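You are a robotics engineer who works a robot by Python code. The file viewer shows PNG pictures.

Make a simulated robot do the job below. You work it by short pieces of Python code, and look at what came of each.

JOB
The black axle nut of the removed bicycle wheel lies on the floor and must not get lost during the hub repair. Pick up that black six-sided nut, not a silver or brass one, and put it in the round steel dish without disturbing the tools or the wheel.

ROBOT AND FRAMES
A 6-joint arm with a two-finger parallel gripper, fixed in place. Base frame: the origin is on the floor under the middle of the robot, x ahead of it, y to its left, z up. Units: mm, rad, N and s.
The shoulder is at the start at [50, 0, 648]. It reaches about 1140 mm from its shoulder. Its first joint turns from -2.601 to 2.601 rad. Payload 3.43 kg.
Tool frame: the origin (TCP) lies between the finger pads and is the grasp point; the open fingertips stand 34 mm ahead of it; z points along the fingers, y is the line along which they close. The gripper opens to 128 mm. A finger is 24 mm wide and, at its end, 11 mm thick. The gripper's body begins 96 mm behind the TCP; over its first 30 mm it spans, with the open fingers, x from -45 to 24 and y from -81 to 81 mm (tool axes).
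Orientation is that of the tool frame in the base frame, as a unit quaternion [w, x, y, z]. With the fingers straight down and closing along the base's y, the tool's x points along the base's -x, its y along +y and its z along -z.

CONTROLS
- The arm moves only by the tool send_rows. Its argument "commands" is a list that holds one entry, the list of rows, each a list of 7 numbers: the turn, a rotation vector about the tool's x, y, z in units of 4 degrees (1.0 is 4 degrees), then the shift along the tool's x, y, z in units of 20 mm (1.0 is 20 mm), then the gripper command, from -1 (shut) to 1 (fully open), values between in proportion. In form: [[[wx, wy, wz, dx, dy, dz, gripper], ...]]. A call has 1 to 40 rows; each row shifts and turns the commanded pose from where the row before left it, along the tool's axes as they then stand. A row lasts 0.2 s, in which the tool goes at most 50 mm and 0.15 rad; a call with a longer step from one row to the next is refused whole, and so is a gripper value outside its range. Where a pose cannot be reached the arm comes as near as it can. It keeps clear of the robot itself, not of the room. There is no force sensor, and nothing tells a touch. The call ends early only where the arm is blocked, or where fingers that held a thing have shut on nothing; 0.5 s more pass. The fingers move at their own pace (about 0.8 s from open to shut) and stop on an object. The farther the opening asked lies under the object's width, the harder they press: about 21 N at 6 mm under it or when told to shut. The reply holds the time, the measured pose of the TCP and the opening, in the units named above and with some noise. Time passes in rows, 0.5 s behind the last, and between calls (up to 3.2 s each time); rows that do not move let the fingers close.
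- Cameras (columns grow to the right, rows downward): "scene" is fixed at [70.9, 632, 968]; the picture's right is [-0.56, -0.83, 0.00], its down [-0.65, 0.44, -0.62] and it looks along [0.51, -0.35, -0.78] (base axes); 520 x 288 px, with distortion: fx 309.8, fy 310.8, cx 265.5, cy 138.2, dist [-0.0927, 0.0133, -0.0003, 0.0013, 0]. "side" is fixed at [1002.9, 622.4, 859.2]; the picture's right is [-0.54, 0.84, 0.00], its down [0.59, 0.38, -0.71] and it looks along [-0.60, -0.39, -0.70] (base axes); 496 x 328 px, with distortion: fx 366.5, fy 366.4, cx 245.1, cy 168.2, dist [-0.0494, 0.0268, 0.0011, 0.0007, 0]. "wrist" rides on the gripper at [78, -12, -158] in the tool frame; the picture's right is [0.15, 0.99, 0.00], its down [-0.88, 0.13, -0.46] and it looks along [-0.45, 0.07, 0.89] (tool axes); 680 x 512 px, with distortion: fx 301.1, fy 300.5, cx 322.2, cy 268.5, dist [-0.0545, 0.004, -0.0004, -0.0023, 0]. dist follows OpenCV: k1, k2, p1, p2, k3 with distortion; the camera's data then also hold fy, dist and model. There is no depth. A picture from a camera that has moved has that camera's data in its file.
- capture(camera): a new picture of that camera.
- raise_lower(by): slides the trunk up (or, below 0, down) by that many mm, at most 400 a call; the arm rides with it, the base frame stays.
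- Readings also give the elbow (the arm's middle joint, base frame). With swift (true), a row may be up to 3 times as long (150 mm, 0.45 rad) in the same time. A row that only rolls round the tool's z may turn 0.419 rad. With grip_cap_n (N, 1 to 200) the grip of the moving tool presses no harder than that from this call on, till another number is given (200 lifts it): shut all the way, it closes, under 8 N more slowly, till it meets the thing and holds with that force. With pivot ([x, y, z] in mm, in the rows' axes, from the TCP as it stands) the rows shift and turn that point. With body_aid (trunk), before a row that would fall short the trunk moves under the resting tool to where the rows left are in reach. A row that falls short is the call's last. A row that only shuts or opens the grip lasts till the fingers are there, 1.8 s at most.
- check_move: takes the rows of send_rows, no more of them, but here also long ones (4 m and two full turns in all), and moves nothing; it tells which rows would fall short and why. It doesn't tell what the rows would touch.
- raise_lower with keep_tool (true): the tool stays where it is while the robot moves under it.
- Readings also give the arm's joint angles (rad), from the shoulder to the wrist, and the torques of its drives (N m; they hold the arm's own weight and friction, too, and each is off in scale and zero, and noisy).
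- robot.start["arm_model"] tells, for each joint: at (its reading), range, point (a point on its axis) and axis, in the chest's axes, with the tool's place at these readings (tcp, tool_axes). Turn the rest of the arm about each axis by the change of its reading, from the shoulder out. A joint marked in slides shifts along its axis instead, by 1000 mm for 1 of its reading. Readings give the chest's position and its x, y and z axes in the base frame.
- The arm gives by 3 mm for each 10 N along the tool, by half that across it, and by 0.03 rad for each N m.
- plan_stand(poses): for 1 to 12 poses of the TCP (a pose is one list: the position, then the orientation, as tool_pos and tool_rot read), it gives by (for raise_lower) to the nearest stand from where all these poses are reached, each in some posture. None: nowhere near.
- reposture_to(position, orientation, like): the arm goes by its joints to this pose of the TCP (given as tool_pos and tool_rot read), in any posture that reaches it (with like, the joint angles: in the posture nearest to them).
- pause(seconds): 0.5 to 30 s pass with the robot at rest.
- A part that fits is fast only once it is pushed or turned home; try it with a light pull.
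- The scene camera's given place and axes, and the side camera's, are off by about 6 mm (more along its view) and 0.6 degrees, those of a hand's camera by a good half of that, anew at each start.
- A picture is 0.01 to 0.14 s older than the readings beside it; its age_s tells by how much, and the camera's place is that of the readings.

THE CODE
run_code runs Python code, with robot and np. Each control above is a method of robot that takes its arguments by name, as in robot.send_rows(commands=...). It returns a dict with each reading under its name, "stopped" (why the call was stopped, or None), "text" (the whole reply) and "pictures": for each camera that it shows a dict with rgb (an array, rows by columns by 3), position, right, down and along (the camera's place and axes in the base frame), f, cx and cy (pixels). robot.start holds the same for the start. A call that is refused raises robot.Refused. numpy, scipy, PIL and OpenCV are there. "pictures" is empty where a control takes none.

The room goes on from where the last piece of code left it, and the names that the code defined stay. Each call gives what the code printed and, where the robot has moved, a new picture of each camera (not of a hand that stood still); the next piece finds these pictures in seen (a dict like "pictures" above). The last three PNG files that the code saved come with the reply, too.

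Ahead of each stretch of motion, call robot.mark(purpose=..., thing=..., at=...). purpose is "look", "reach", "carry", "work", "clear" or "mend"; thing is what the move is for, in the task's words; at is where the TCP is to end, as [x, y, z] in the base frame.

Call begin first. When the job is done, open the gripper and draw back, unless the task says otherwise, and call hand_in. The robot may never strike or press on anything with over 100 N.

Request:
begin()

```text
The code runs in /workdir/runs/start0.
t: 0.0
tool_pos: [630.4, -2.2, 462.6]
tool_rot: [0.0, 0.0, 1.0, 0.0]
opening: 128.0
joint angles: [0.003, 1.674, 0.0, 0.063, 0.0, -1.674, -0.003]
joint torques: [0.23, 17.12, -0.13, 2.79, 0.04, 0.0, 0.02]
elbow: [529.6, -1.5, 697.4]
trunk travel left (down, up): [-123.0, 587.0]
chest position: [0.6, -0.5, 648.8]
chest axes: [[1.0, 0.0, 0.0001], [0.0, 1.0, 0.0], [-0.0001, 0.0, 1.0]]
at 0 s; pictures: scene, wrist, side
```

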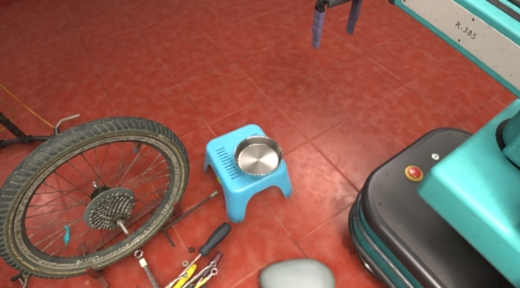

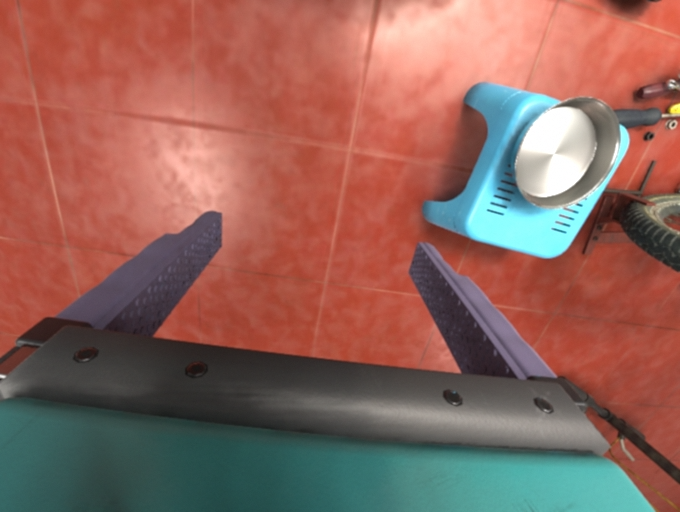

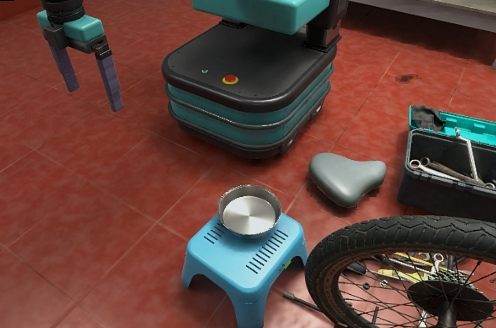

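```python
import cv2
from PIL import Image
print(robot.start.keys())
print(robot.start['arm_model'])
P=robot.start['pictures']
for k,v in P.items():
    print(k,{a:b for a,b in v.items() if a!='rgb'})
def crop(p,box,s,name):
    im=Image.fromarray(np.asarray(p['rgb']).astype(np.uint8)).crop(box)
    im=im.resize((int(im.width*s),int(im.height*s)),Image.BICUBIC); im.save(name)
crop(P['scene'],(110,190,290,288),6,'a.png')
crop(P['wrist'],(580,50,680,220),6,'b.png')
crop(P['side'],(290,200,496,328),5,'c.png')
```

```text
dict_keys(['stopped', 'text', 't', 'tool_pos', 'tool_rot', 'opening', 'joint angles', 'joint torques', 'elbow', 'trunk travel left (down, up)', 'chest position', 'chest axes', 'pictures', 'arm_model'])
{'at': [0.00314, 1.67412, 0.0, 0.06266, 0.0, -1.67429, -0.00314], 'range': [[-2.56563, 2.56563], [0.66323, 2.40855], [0.0, 0.0], [0.0, 0.38397], [-2.86234, 2.86234], [-2.00713, 2.00713], [-3.00197, 3.00197]], 'point': [[50.0, 0.0, -129.9], [50.1, 0.0, 0.1], [447.9, -1.2, 41.4], [530.2, -1.5, 49.9], [530.2, -1.5, 49.9], [629.6, -1.8, 60.2], [629.6, -1.8, -4.8]], 'axis': [[-0.0001, 0.0, -1.0], [-0.0031, -1.0, 0.0], [0.0, 0.0, 0.0], [0.9947, -0.0031, 0.1031], [0.9947, -0.0031, 0.1031], [-0.0031, -1.0, 0.0], [-0.0001, 0.0, -1.0]], 'slides': [False, False, False, True, False, False, False], 'tcp': [629.6, -1.8, -185.8], 'tool_axes': [[-1.0, 0.0, 0.0001], [0.0, 1.0, 0.0], [-0.0001, 0.0, -1.0]]}
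scene {'position': array([ 70.9, 632. , 968. ]), 'right': array([-0.565 , -0.8251,  0.    ]), 'down': array([-0.647 ,  0.443 , -0.6206]), 'along': array([ 0.5121, -0.3506, -0.7841]), 'f': 309.8, 'cx': 265.5, 'cy': 138.2, 'fy': 310.8, 'dist': array([-0.0927,  0.0133, -0.0003,  0.0013,  0.    ]), 'model': 'radial', 'age_s': 0.127}
wrist {'position': array([551.4, -13.1, 620.4]), 'right': array([-1.462e-01,  9.892e-01,  4.000e-04]), 'down': array([0.8808, 0.1299, 0.4552]), 'along': array([ 0.4503,  0.067 , -0.8903]), 'f': 301.1, 'cx': 322.2, 'cy': 268.5, 'fy': 300.5, 'dist': array([-0.0545,  0.004 , -0.0004, -0.0023,  0.    ]), 'model': 'radial', 'age_s': 0.03}
side {'position': array([1002.9,  622.4,  859.2]), 'right': array([-0.5412,  0.8409,  0.    ]), 'down': array([ 0.5903,  0.3799, -0.7122]), 'along': array([-0.5989, -0.3855, -0.7019]), 'f': 366.5, 'cx': 245.1, 'cy': 168.2, 'fy': 366.4, 'dist': array([-0.0494,  0.0268,  0.0011,  0.0007,  0.    ]), 'model': 'radial', 'age_s': 0.062}
at 0 s; pictures: a.png, b.png, c.png
```

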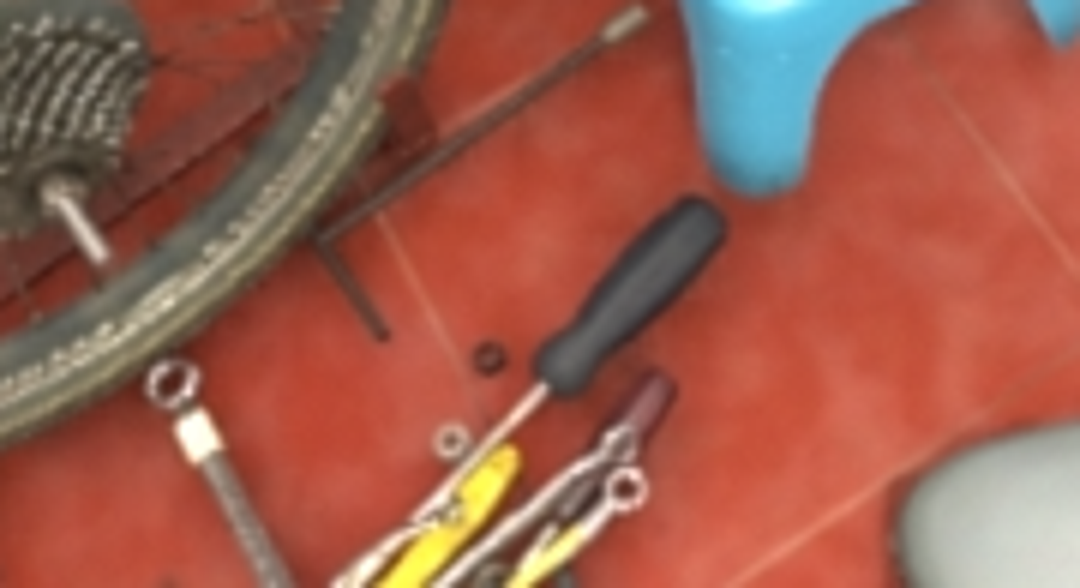

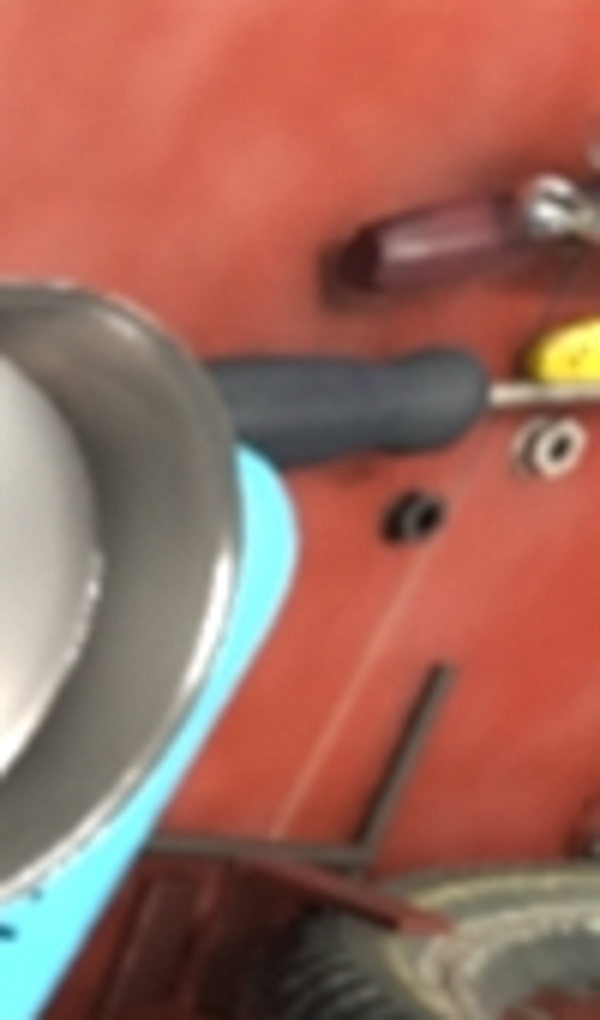

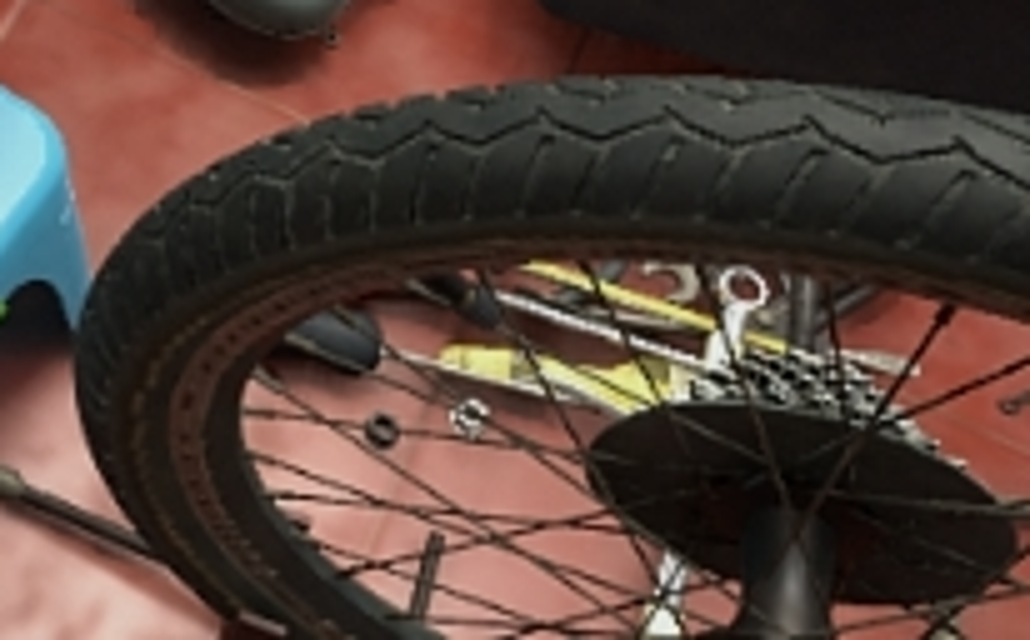

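```python
from scipy.spatial.transform import Rotation as Rot
def Kd(p): return np.array([[p['f'],0,p['cx']],[0,p['fy'],p['cy']],[0,0,1.]]),np.array(p['dist'],float)
def Rc(p): return np.array([p['right'],p['down'],p['along']]).T
def ray(p,uv):
    K,d=Kd(p); n=cv2.undistortPointsIter(np.array([[uv]],float),K,d,None,None,(3,100,1e-9))[0,0]
    r=Rc(p)@np.array([n[0],n[1],1]); return np.array(p['position'],float),r/np.linalg.norm(r)
def onz(p,uv,z):
    o,r=ray(p,uv); return o+r*(z-o[2])/r[2]
def proj(p,X):
    K,d=Kd(p); X=np.atleast_2d(np.array(X,float)); c=(X-p['position'])@Rc(p)
    return cv2.projectPoints(c,np.zeros(3),np.zeros(3),K,d)[0][:,0]
def tri(obs):
    A=np.zeros((3,3));b=np.zeros(3);rs=[]
    for p,uv in obs:
        o,r=ray(p,uv);M=np.eye(3)-np.outer(r,r);A+=M;b+=M@o;rs.append((M,o))
    X=np.linalg.solve(A,b); return X,[round(float(np.linalg.norm(M@(X-o))),1) for M,o in rs]
np.set_printoptions(precision=2,suppress=True)
def c2(box,s,xy): return (box[0]+(xy[0]+.5)/s-.5,box[1]+(xy[1]+.5)/s-.5)
S,W,D=P['scene'],P['wrist'],P['side']
a=lambda xy:(S,c2((110,190),6,xy)); b=lambda xy:(W,c2((580,50),6,xy)); c=lambda xy:(D,c2((290,200),5,xy))
for n,o in dict(black=[a((489,357)),b((414,516)),c((381,431))],silver=[a((451,440)),b((551,447)),c((469,416))],allen=[a((385,338)),b((443,668)),c((434,537))],neck=[a((545,385)),b((490,396)),c((383,350))]).items():
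    print(n,tri(o),[onz(p,uv,5) for p,uv in o])
crop(S,(0,0,520,288),3,'a.png');crop(D,(0,0,496,328),3,'b.png');crop(W,(400,0,680,512),3,'c.png')
```

```text
black (array([467.29, 640.49,   6.3 ]), [3.5, 2.3, 3.5]) [array([467.05, 643.9 ,   5.  ]), array([469.37, 640.86,   5.  ]), array([464.44, 637.47,   5.  ])]
silver (array([437.92, 675.64,   9.45]), [3.9, 2.5, 3.9]) [array([439.18, 679.76,   5.  ]), array([439.54, 678.94,   5.  ]), array([432.47, 672.61,   5.  ])]
allen (array([507.93, 681.81,   6.34]), [4.2, 4.1, 4.3]) [array([506.6 , 685.61,   5.  ]), array([511.95, 682.33,   5.  ]), array([504.09, 678.52,   5.  ])]
neck (array([432.47, 624.85,  23.68]), [2.3, 2.0, 2.4]) [array([437.69, 626.15,   5.  ]), array([430.22, 646.53,   5.  ]), array([419.84, 622.5 ,   5.  ])]
at 0 s; pictures: a.png, b.png, c.png
```

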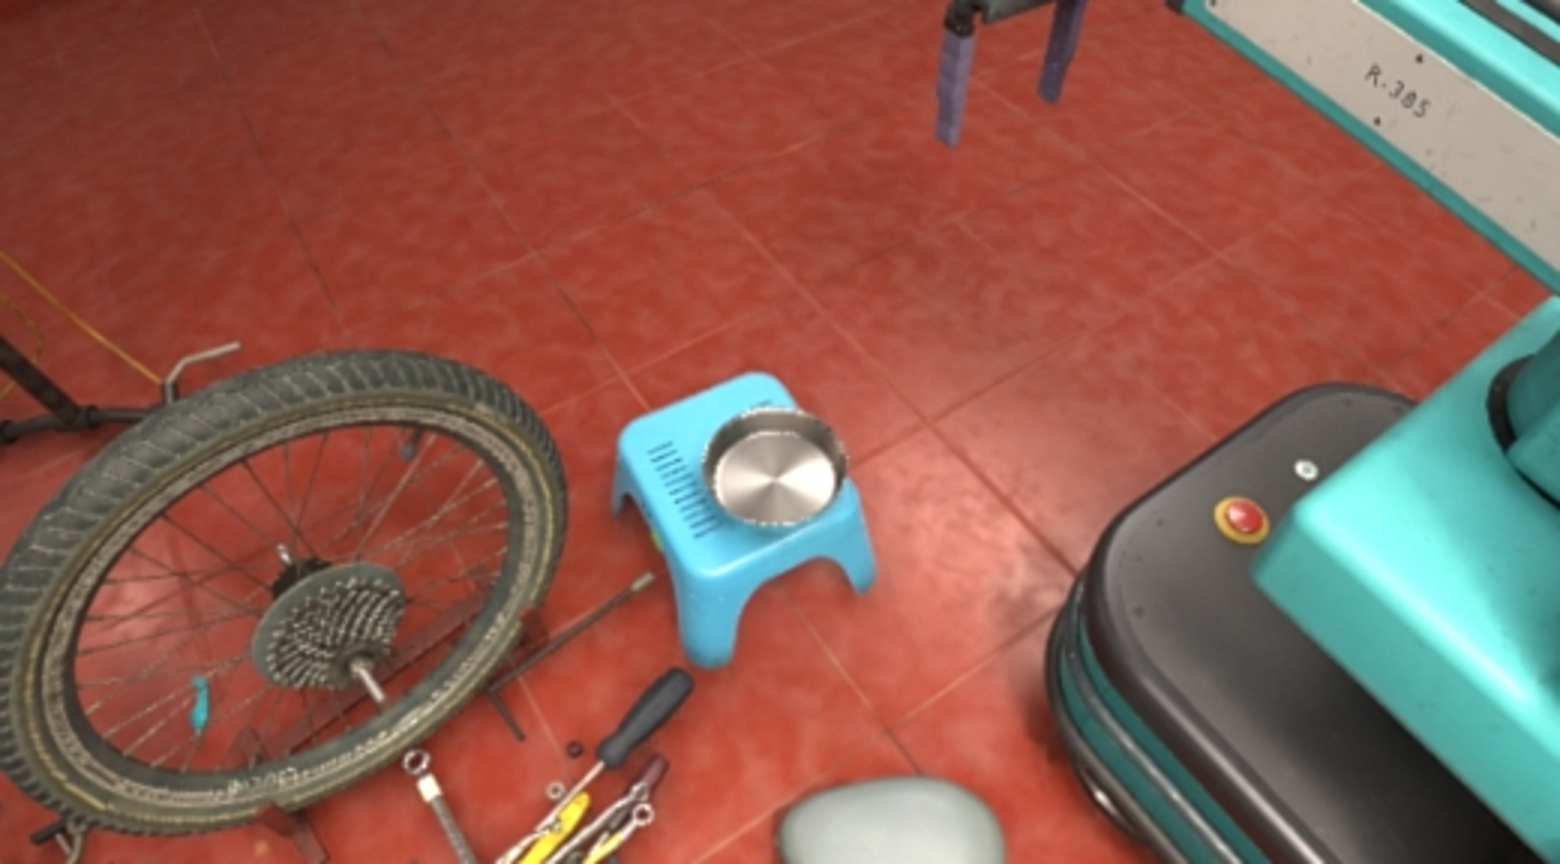

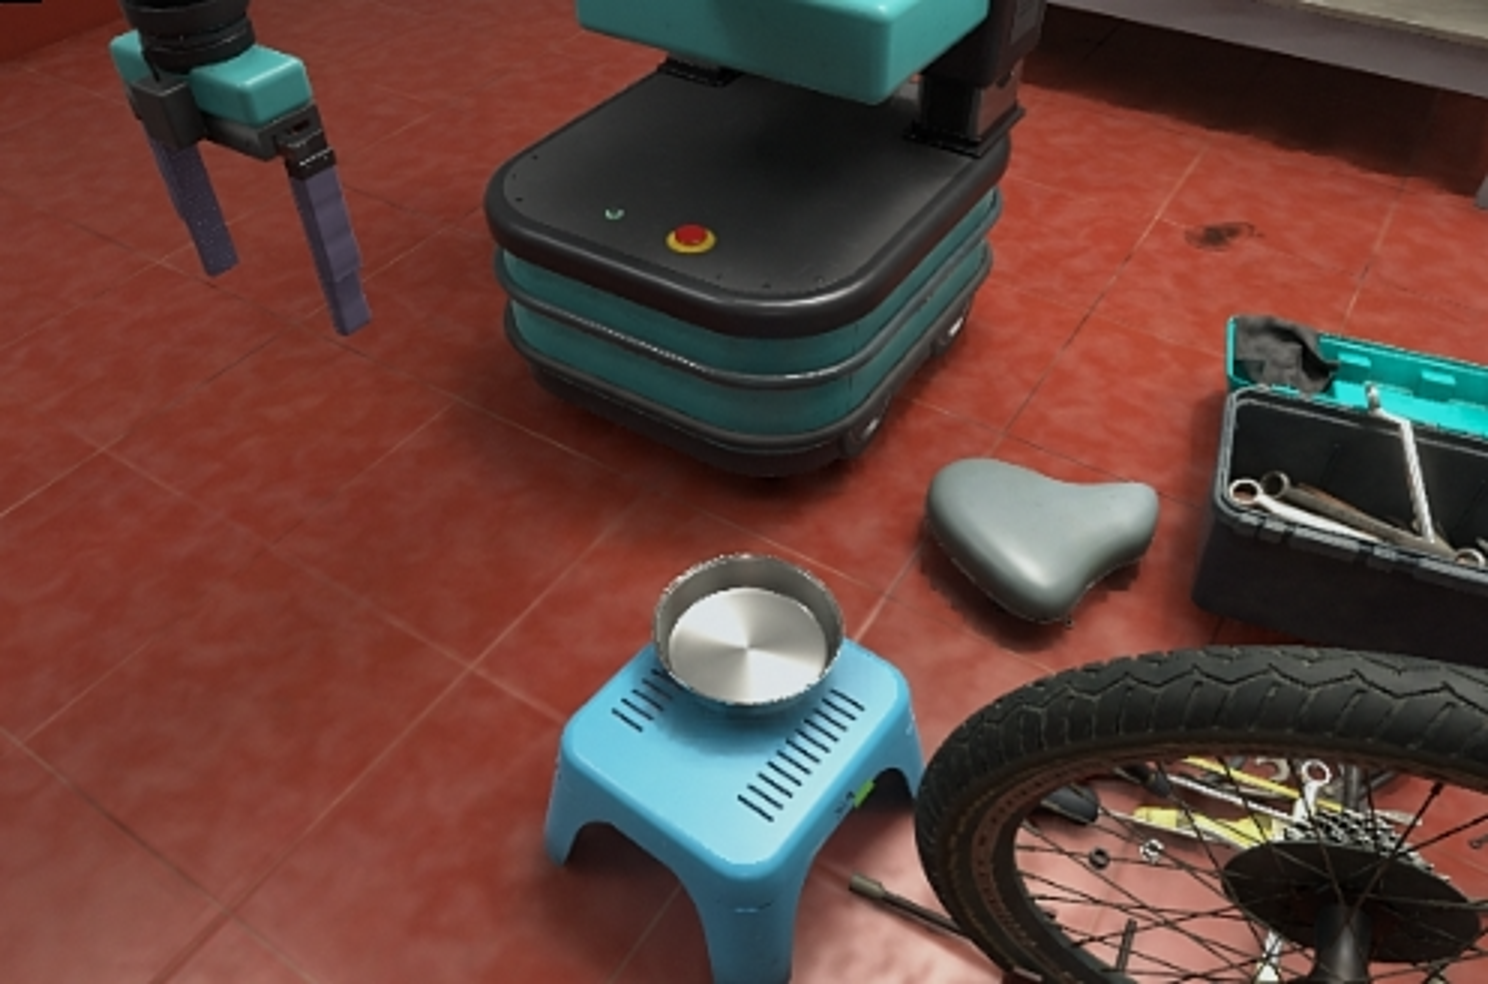

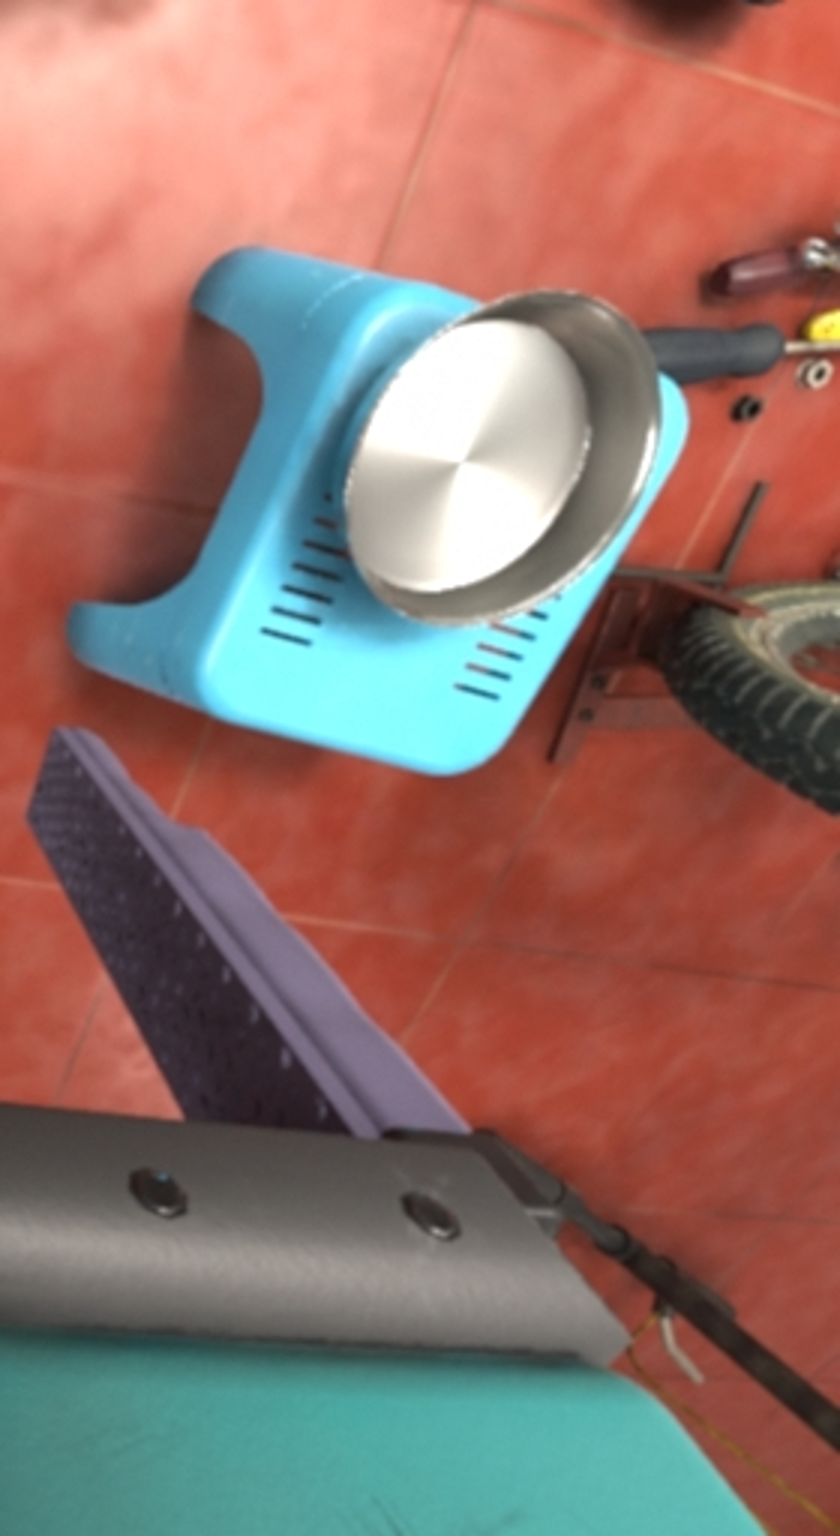

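```python
a=lambda xy:(S,c2((0,0),3,xy)); c=lambda xy:(D,c2((0,0),3,xy)); b=lambda xy:(W,c2((400,0),3,xy))
dish,e=tri([a((777,481)),c((747,648)),b((461,463))]);print('dish floor',dish,e)
from scipy.optimize import least_squares
rim=[a(x) for x in [(703,468),(770,408),(847,465),(780,526),(725,425),(825,510)]]+[c(x) for x in [(653,630),(745,554),(845,630),(750,712),(680,575),(820,685)]]+[b(x) for x in [(560,290),(661,410),(460,625),(345,510),(600,555)]]
def f(x): return [np.linalg.norm(onz(p,uv,x[2])[:2]-x[:2])-x[3] for p,uv in rim]
r=least_squares(f,[dish[0],dish[1],dish[2]+40,70]);print('rim',r.x,np.array(r.fun))
for xy in [(620,432),(760,372),(858,490),(700,580)]: print('stool',onz(*a(xy),dish[2]-2))
for xy in [(710,667),(868,592)]: print('stool foot',onz(*a(xy),0))
# wheel: outer silhouette of a torus
sil=[a(x) for x in [(380,350),(250,372),(120,440),(30,535),(480,373),(550,450),(567,520),(540,610),(470,700),(380,770),(200,832),(100,828)]]+[c(x) for x in [(917,820),(940,745),(1020,690),(1120,657),(1240,646),(1380,652),(1480,668),(930,900),(980,970)]]+[b(x) for x in [(665,650),(690,720),(760,775),(830,810),(760,588)]]
th=np.linspace(0,2*np.pi,720)
def circ(x):
    n=np.array([np.cos(x[3])*np.cos(x[4]),np.sin(x[3])*np.cos(x[4]),np.sin(x[4])]);u=np.cross(n,[0,0,1]);u/=np.linalg.norm(u);v=np.cross(u,n)
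    return x[:3]+x[5]*(np.outer(np.cos(th),u)+np.outer(np.sin(th),v)),n
def f(x):
    C,n=circ(x);out=[]
    for p,uv in sil:
        o,r=ray(p,uv);out.append(np.min(np.linalg.norm(np.cross(C-o,r),axis=1))-x[6])
    return out
r=least_squares(f,[620,800,280,0,0,260,25],x_scale=[10,10,10,.1,.1,10,5]);print(r.x,np.array(r.fun));wheel=r.x
C,n=circ(wheel);print(n);print(C[::45])
# axle end
for xy in [(381,698),(355,660),(283,548)]:
    o,rr=ray(*a(xy));t=np.linalg.lstsq(np.array([rr,-n]).T,wheel[:3]-o,rcond=None)[0];print('axle',t[1],o+rr*t[0])
```

```text
dish floor [540.77 335.82 160.23] [2.6, 2.5, 2.7]
rim [540.89 336.34 189.14  75.72] [-0.12 -3.24 -3.33  0.1  -1.79 -0.54 -1.25  3.61 -0.53  2.36  3.05 -0.18
 -1.59 -0.6   1.39  1.55  1.1 ]
stool [691.19 444.06 158.23]
stool [677.02 269.5  158.23]
stool [482.38 273.61 158.23]
stool [484.92 464.28 158.23]
stool foot [467.03 477.79   0.  ]
stool foot [442.48 278.65   0.  ]
[592.99 771.17 246.55   0.22  -0.05 254.84   6.64] [-4.3   0.11  2.47 -0.21 -2.41  1.35 -1.92  3.66  1.81 -1.67 -1.35  0.62
 -1.29 -2.38  0.51  2.63  1.39 -0.08 -1.74 -4.91  3.41  1.63 -1.01  2.78
  1.96 -0.94]
[ 0.98  0.22 -0.05]
[[ 647.93  522.33  246.55]
 [ 648.94  542.47  344.06]
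 [ 641.41  597.53  426.68]
 [ 626.49  679.1   481.8 ]
 [ 606.46  774.72  501.01]
 [ 584.37  869.8   481.37]
 [ 563.59  949.82  425.89]
 [ 547.31 1002.58  343.03]
 [ 537.99 1020.    245.44]
 [ 537.08  999.44  148.02]
 [ 544.7   944.04   65.65]
 [ 559.69  862.24   10.89]
 [ 579.76  766.54   -7.9 ]
 [ 601.86  671.55   12.17]
 [ 622.6   591.77   68.01]
 [ 638.82  539.38  151.11]]
axle -105.25270576209861 [488.85 755.45 252.61]
axle -58.75878369807173 [534.65 763.33 249.96]
axle 94.2240338943254 [685.8  787.16 241.29]
at 0 s; pictures: none, as the robot has not moved
```

```python
def ortho(p,cen,half,z,s,name=None,grid=10):
    n=int(2*half*s);g=(np.arange(n)+.5)/s-half
    X,Y=np.meshgrid(cen[0]+g,cen[1]-g)
    uv=proj(p,np.c_[X.ravel(),Y.ravel(),np.full(X.size,z)]).reshape(n,n,2).astype(np.float32)
    im=cv2.remap(np.asarray(p['rgb']).astype(np.uint8),uv[...,0],uv[...,1],cv2.INTER_CUBIC)
    for v in np.arange(np.ceil((cen[0]-half)/grid)*grid,cen[0]+half,grid):
        x=int((v-cen[0]+half)*s);cv2.line(im,(x,0),(x,10),(255,255,255),1);cv2.putText(im,str(int(v)),(x-14,24),0,.4,(255,255,255))
    for v in np.arange(np.ceil((cen[1]-half)/grid)*grid,cen[1]+half,grid):
        y=int((cen[1]+half-v)*s);cv2.line(im,(0,y),(10,y),(255,255,255),1);cv2.putText(im,str(int(v)),(12,y+4),0,.4,(255,255,255))
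    if name: Image.fromarray(im).save(name)
    return im
def avg(cam,n=6):
    ps=[robot.capture(camera=cam)['pictures'][cam] for _ in range(n)]
    p=dict(ps[-1]);p['rgb']=np.mean([q['rgb'] for q in ps],0).round().astype(np.uint8)
    for k in ['position','right','down','along']: p[k]=np.mean([q[k] for q in ps],0)
    return p
S0=avg('scene');D0=avg('side');W0=avg('wrist')
ortho(S0,(467,640),150,6,3,'a.png',20)
def Rdown(yaw): return Rot.from_euler('z',yaw)*Rot.from_quat([0,1,0,0])
def q(R): x=R.as_quat();return [float(x[3]),*map(float,x[:3])]
for yaw in [0,.5,1.0]:
    print(yaw,robot.plan_stand(poses=[[467,640,36]+q(Rdown(yaw)),[467,640,300]+q(Rdown(yaw)),[541,336,200]+q(Rdown(yaw))])['text'])
```

```text
0 by: -100.0
0.5 by: -100.0
1.0 by: -100.0
at 0 s; pictures: scene, wrist, side, a.png
```

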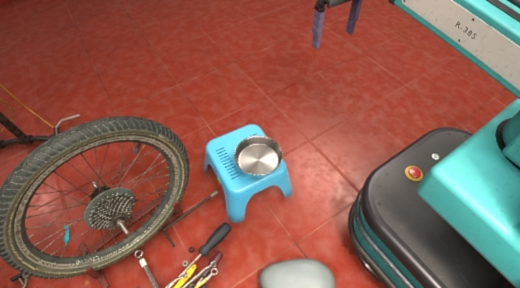

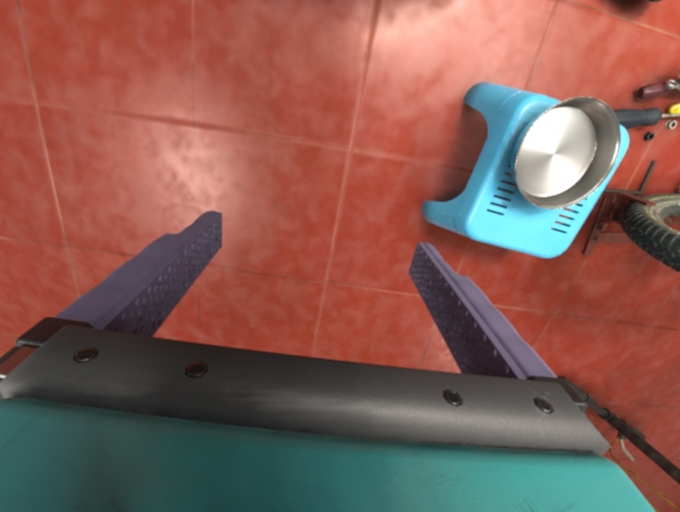

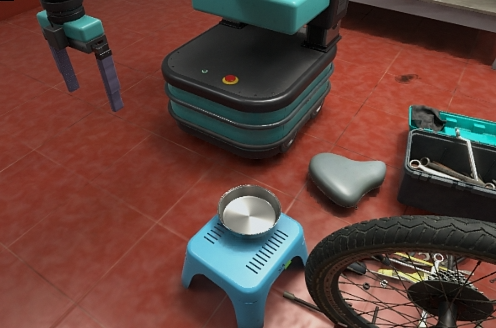

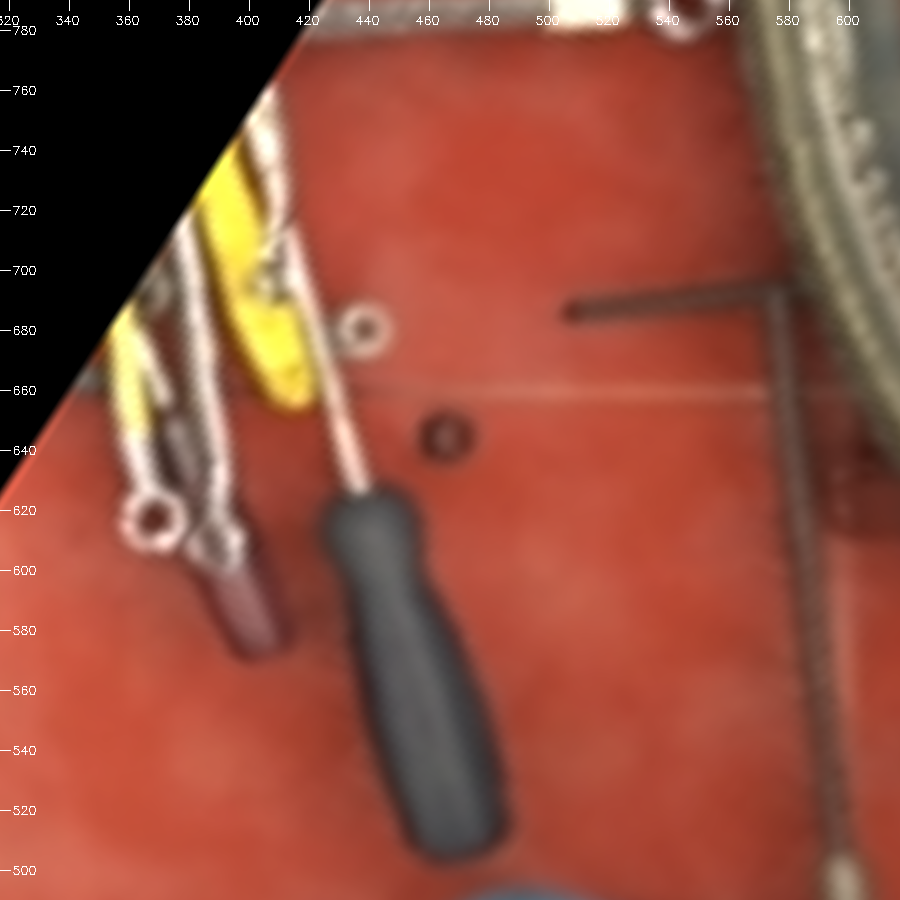

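```python
from scipy.spatial.transform import Slerp
from scipy.special import comb
def Rq(w): return Rot.from_quat([w[1],w[2],w[3],w[0]])
def g(mm): return float(np.clip(mm/64-1,-1,1))
def path(ctrl,R0,R1,o0,o1,n):
    ctrl=np.array(ctrl,float);m=len(ctrl)-1;u=np.linspace(0,1,400)
    B=sum(comb(m,i)*np.outer(u**i*(1-u)**(m-i),ctrl[i]) for i in range(m+1))
    L=np.r_[0,np.cumsum(np.linalg.norm(np.diff(B,axis=0),axis=1))];L/=L[-1]
    sl=Slerp([0,1],Rot.concatenate([R0,R1]));rows=[];p=ctrl[0];R=R0;pts=[]
    for k in range(1,n+1):
        t=k/n;s=t*t*(3-2*t);pn=np.array([np.interp(s,L,B[:,j]) for j in range(3)]);Rn=sl(s)
        rows.append([*map(float,(R.inv()*Rn).as_rotvec()/np.radians(4)),*map(float,R.inv().apply(pn-p)/20),g(o0+(o1-o0)*s)]);p,R=pn,Rn;pts.append(pn)
    return rows,np.array(pts)
p0=np.array(robot.start['tool_pos']);R0=Rq(robot.start['tool_rot']);R1=Rdown(np.radians(30))
r1,pts=path([p0,(560,300,440),(462,580,340),(458,605,170)],R0,R1,128,40,24);print(pts)
r2,_=path([(458,605,170),(467,640,100),(467,640,35)],R1,R1,40,40,8)
print(robot.check_move(commands=[r1+r2])['text'])
```

```text
[[629.55   1.42 462.32]
 [627.1   11.88 461.49]
 [623.13  28.51 460.03]
 [617.76  50.69 457.83]
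 [611.05  77.74 454.74]
 [603.11 109.   450.6 ]
 [594.04 143.79 445.25]
 [583.97 181.45 438.51]
 [573.05 221.26 430.23]
 [561.44 262.55 420.26]
 [549.34 304.59 408.47]
 [536.97 346.66 394.74]
 [524.57 388.   378.99]
 [512.42 427.83 361.14]
 [500.81 465.33 341.2 ]
 [490.09 499.62 319.26]
 [480.58 529.82 295.58]
 [472.64 555.08 270.7 ]
 [466.52 574.78 245.59]
 [462.29 588.74 221.67]
 [459.79 597.51 200.66]
 [458.56 602.28 184.23]
 [458.1  604.42 173.68]
 [458.   605.   170.  ]]
would fall short: row 31, 32 (row 31: the arm would meet the robot's body; short by 13.0 mm and 0.0 rad; the last pose is in reach with the trunk moved by -50.0 mm; with body_aid the robot looks for a place from which the rows are in reach)
at 0 s; pictures: scene, wrist, side
```

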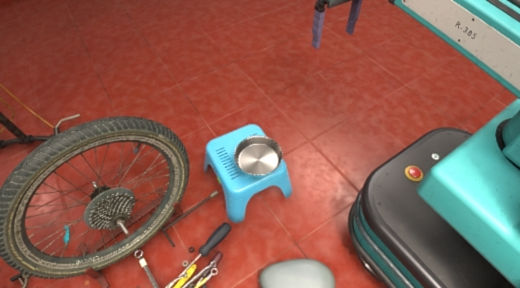

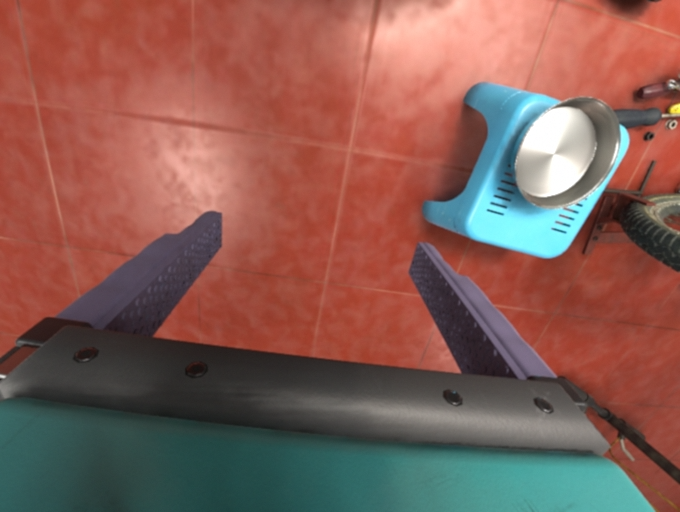

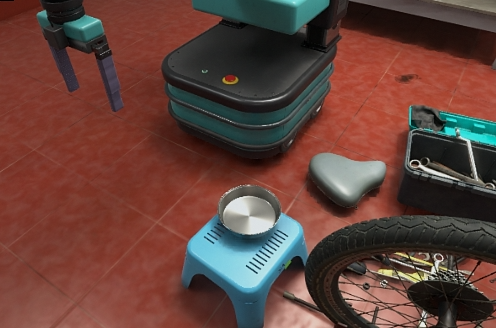

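```python
H=np.array([458,610,140.])
robot.mark(purpose='reach',thing='black axle nut',at=H.tolist())
r=robot.raise_lower(by=-100);print(r['text'])
p0=np.array(r['tool_pos']);R0=Rq(r['tool_rot'])
r1,pts=path([p0,(570,300,360),(458,600,330),H],R0,R1,128,40,24)
r2,_=path([H,(467,640,100),(467,640,33)],R1,R1,40,40,8)
ck=robot.check_move(commands=[r1+r2])['text'];print(ck,pts[12:])
if 'would fall short' not in ck and not r['stopped']:
    r=robot.send_rows(commands=[r1]);print(r['text'])
```

```text
t: 1.8
tool_pos: [629.7, -1.7, 363.6]
tool_rot: [0.0, 0.0, 1.0, 0.0]
opening: 128.0
joint angles: [0.003, 1.67, 0.0, 0.063, 0.0, -1.67, -0.003]
joint torques: [-0.09, 16.7, 0.1, 2.3, 0.11, 0.05, 0.12]
elbow: [529.8, -2.8, 598.1]
trunk travel left (down, up): [-23.0, 687.0]
chest position: [-0.5, 0.9, 551.2]
chest axes: [[1.0, 0.0, 0.0001], [0.0, 1.0, 0.0], [-0.0001, 0.0, 1.0]]
every row is in reach [[528.04 392.24 327.25]
 [515.2  433.55 315.77]
 [502.7  472.73 301.64]
 [490.97 508.78 284.54]
 [480.48 540.49 264.33]
 [471.77 566.58 241.29]
 [465.31 585.99 216.59]
 [461.19 598.59 192.32]
 [459.06 605.53 170.89]
 [458.22 608.67 154.26]
 [458.01 609.77 143.68]
 [458.   610.   140.  ]]
t: 6.9
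tool_pos: [457.7, 609.0, 140.2]
tool_rot: [0.001, -0.258, 0.966, -0.002]
opening: 41.8
joint angles: [-0.983, 1.349, 0.0, 0.232, -0.002, -1.351, 0.461]
joint torques: [0.46, 21.27, 0.36, -6.46, 0.1, 0.06, 0.02]
elbow: [400.5, 532.3, 409.4]
joints allow a turn about the tool's z of: [2.443, -3.316]
trunk travel left (down, up): [-23.0, 687.0]
chest position: [-0.6, 0.9, 551.1]
chest axes: [[1.0, 0.0, 0.0001], [0.0, 1.0, -0.0001], [-0.0001, 0.0001, 1.0]]
at 7 s; pictures: scene, wrist, side
```

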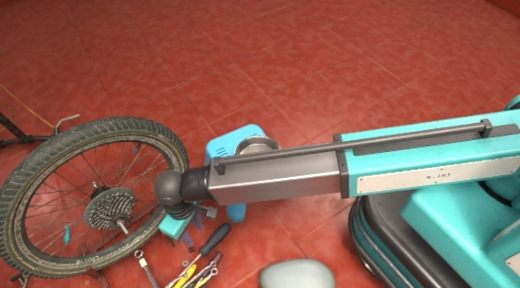

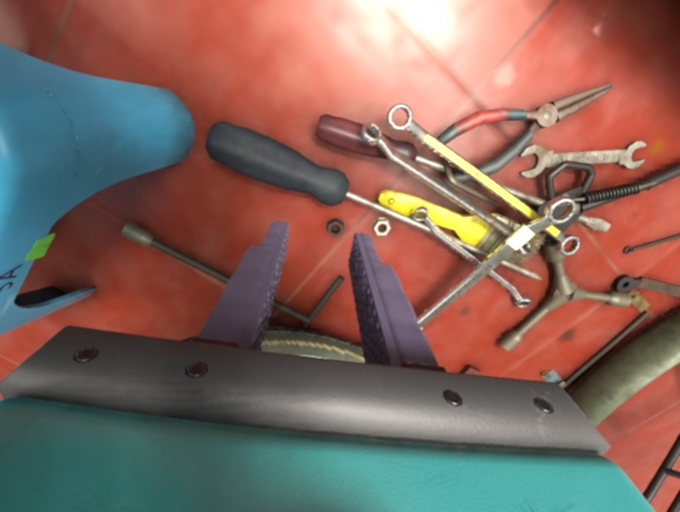

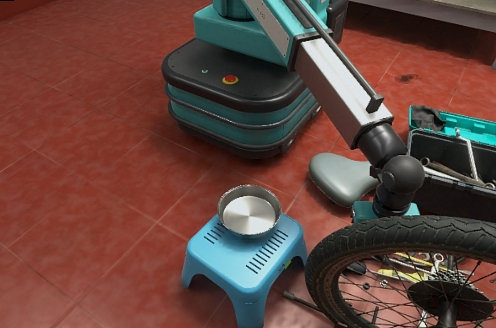

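```python
rH=r
W1=avg('wrist',10);S1=avg('scene');D1=avg('side')
ortho(W1,(460,650),50,8,9,'a.png',10)
crop(W1,(240,170,420,300),6,'b.png')
crop(S1,(90,150,260,288),6,'c.png')
print({a:b for a,b in W1.items() if a!='rgb'})
```

```text
{'position': array([395.5, 561.2, 298.1]), 'right': array([-0.62,  0.78, -0.  ]), 'down': array([0.7 , 0.55, 0.45]), 'along': array([ 0.36,  0.28, -0.89]), 'f': 301.1, 'cx': 322.2, 'cy': 268.5, 'fy': 300.5, 'dist': array([-0.05,  0.  , -0.  , -0.  ,  0.  ]), 'model': 'radial', 'age_s': 0.044}
at 7 s; pictures: a.png, b.png, c.png
```

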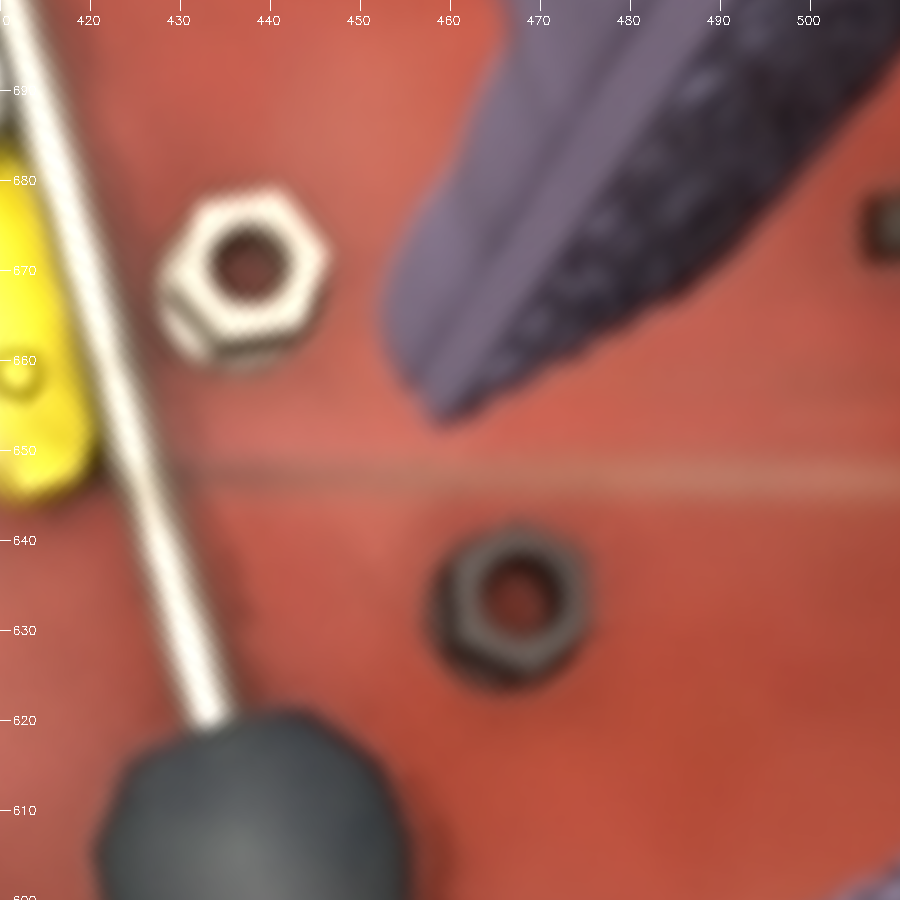

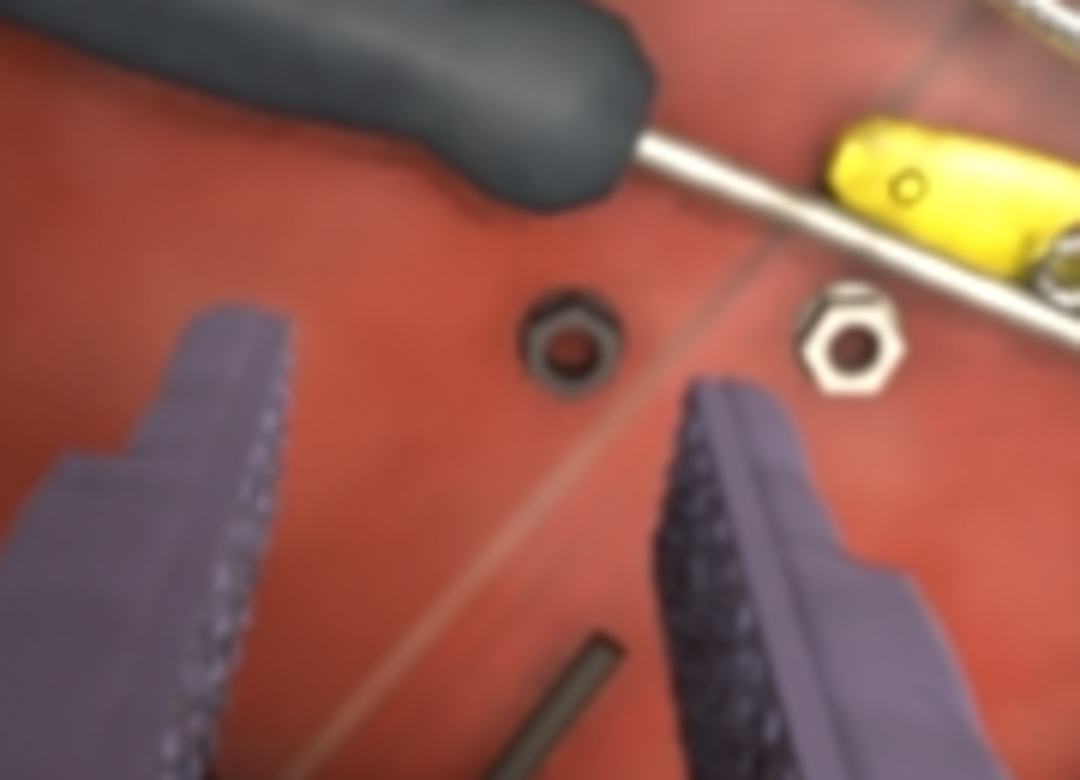

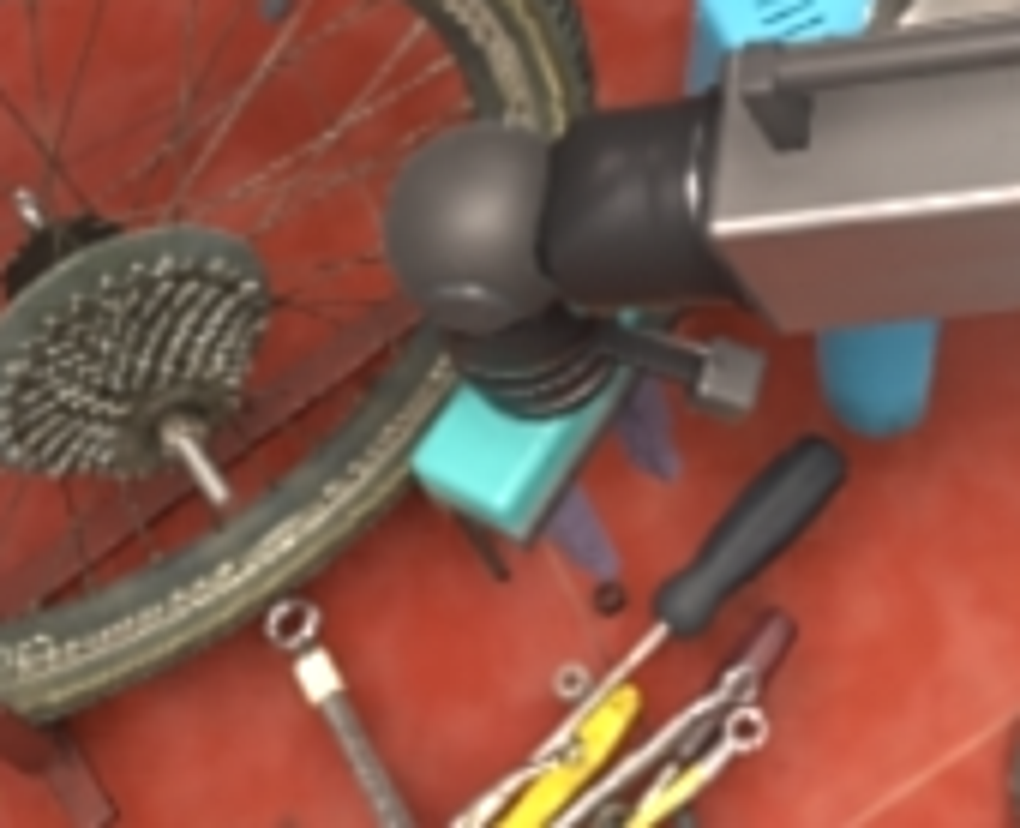

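```python
rr=[robot.capture(camera='wrist') for _ in range(3)]
print(rr[0]['text'])
def over(p,pos,R,op,box,s,name):
    im=np.array(Image.fromarray(p['rgb']).crop(box).resize(((box[2]-box[0])*s,(box[3]-box[1])*s),Image.BICUBIC))
    for sg in (-1,1):
        for x in (-12,12):
            for y in (op/2,op/2+11):
                for z in (34,0):
                    uv=proj(p,np.array(pos)+R.apply([x,sg*y,z]))[0]
                    cv2.circle(im,(int((uv[0]+.5-box[0])*s),int((uv[1]+.5-box[1])*s)),3,(0,255,0) if z else (255,255,0),-1)
    Image.fromarray(im).save(name)
over(W1,rH['tool_pos'],Rq(rH['tool_rot']),41.8,(220,200,420,330),7,'a.png')
over(W0,robot.start['tool_pos'],Rq(robot.start['tool_rot']),128,(150,190,490,320),5,'b.png')
```

```text
taken
at 7 s; pictures: a.png, b.png
```

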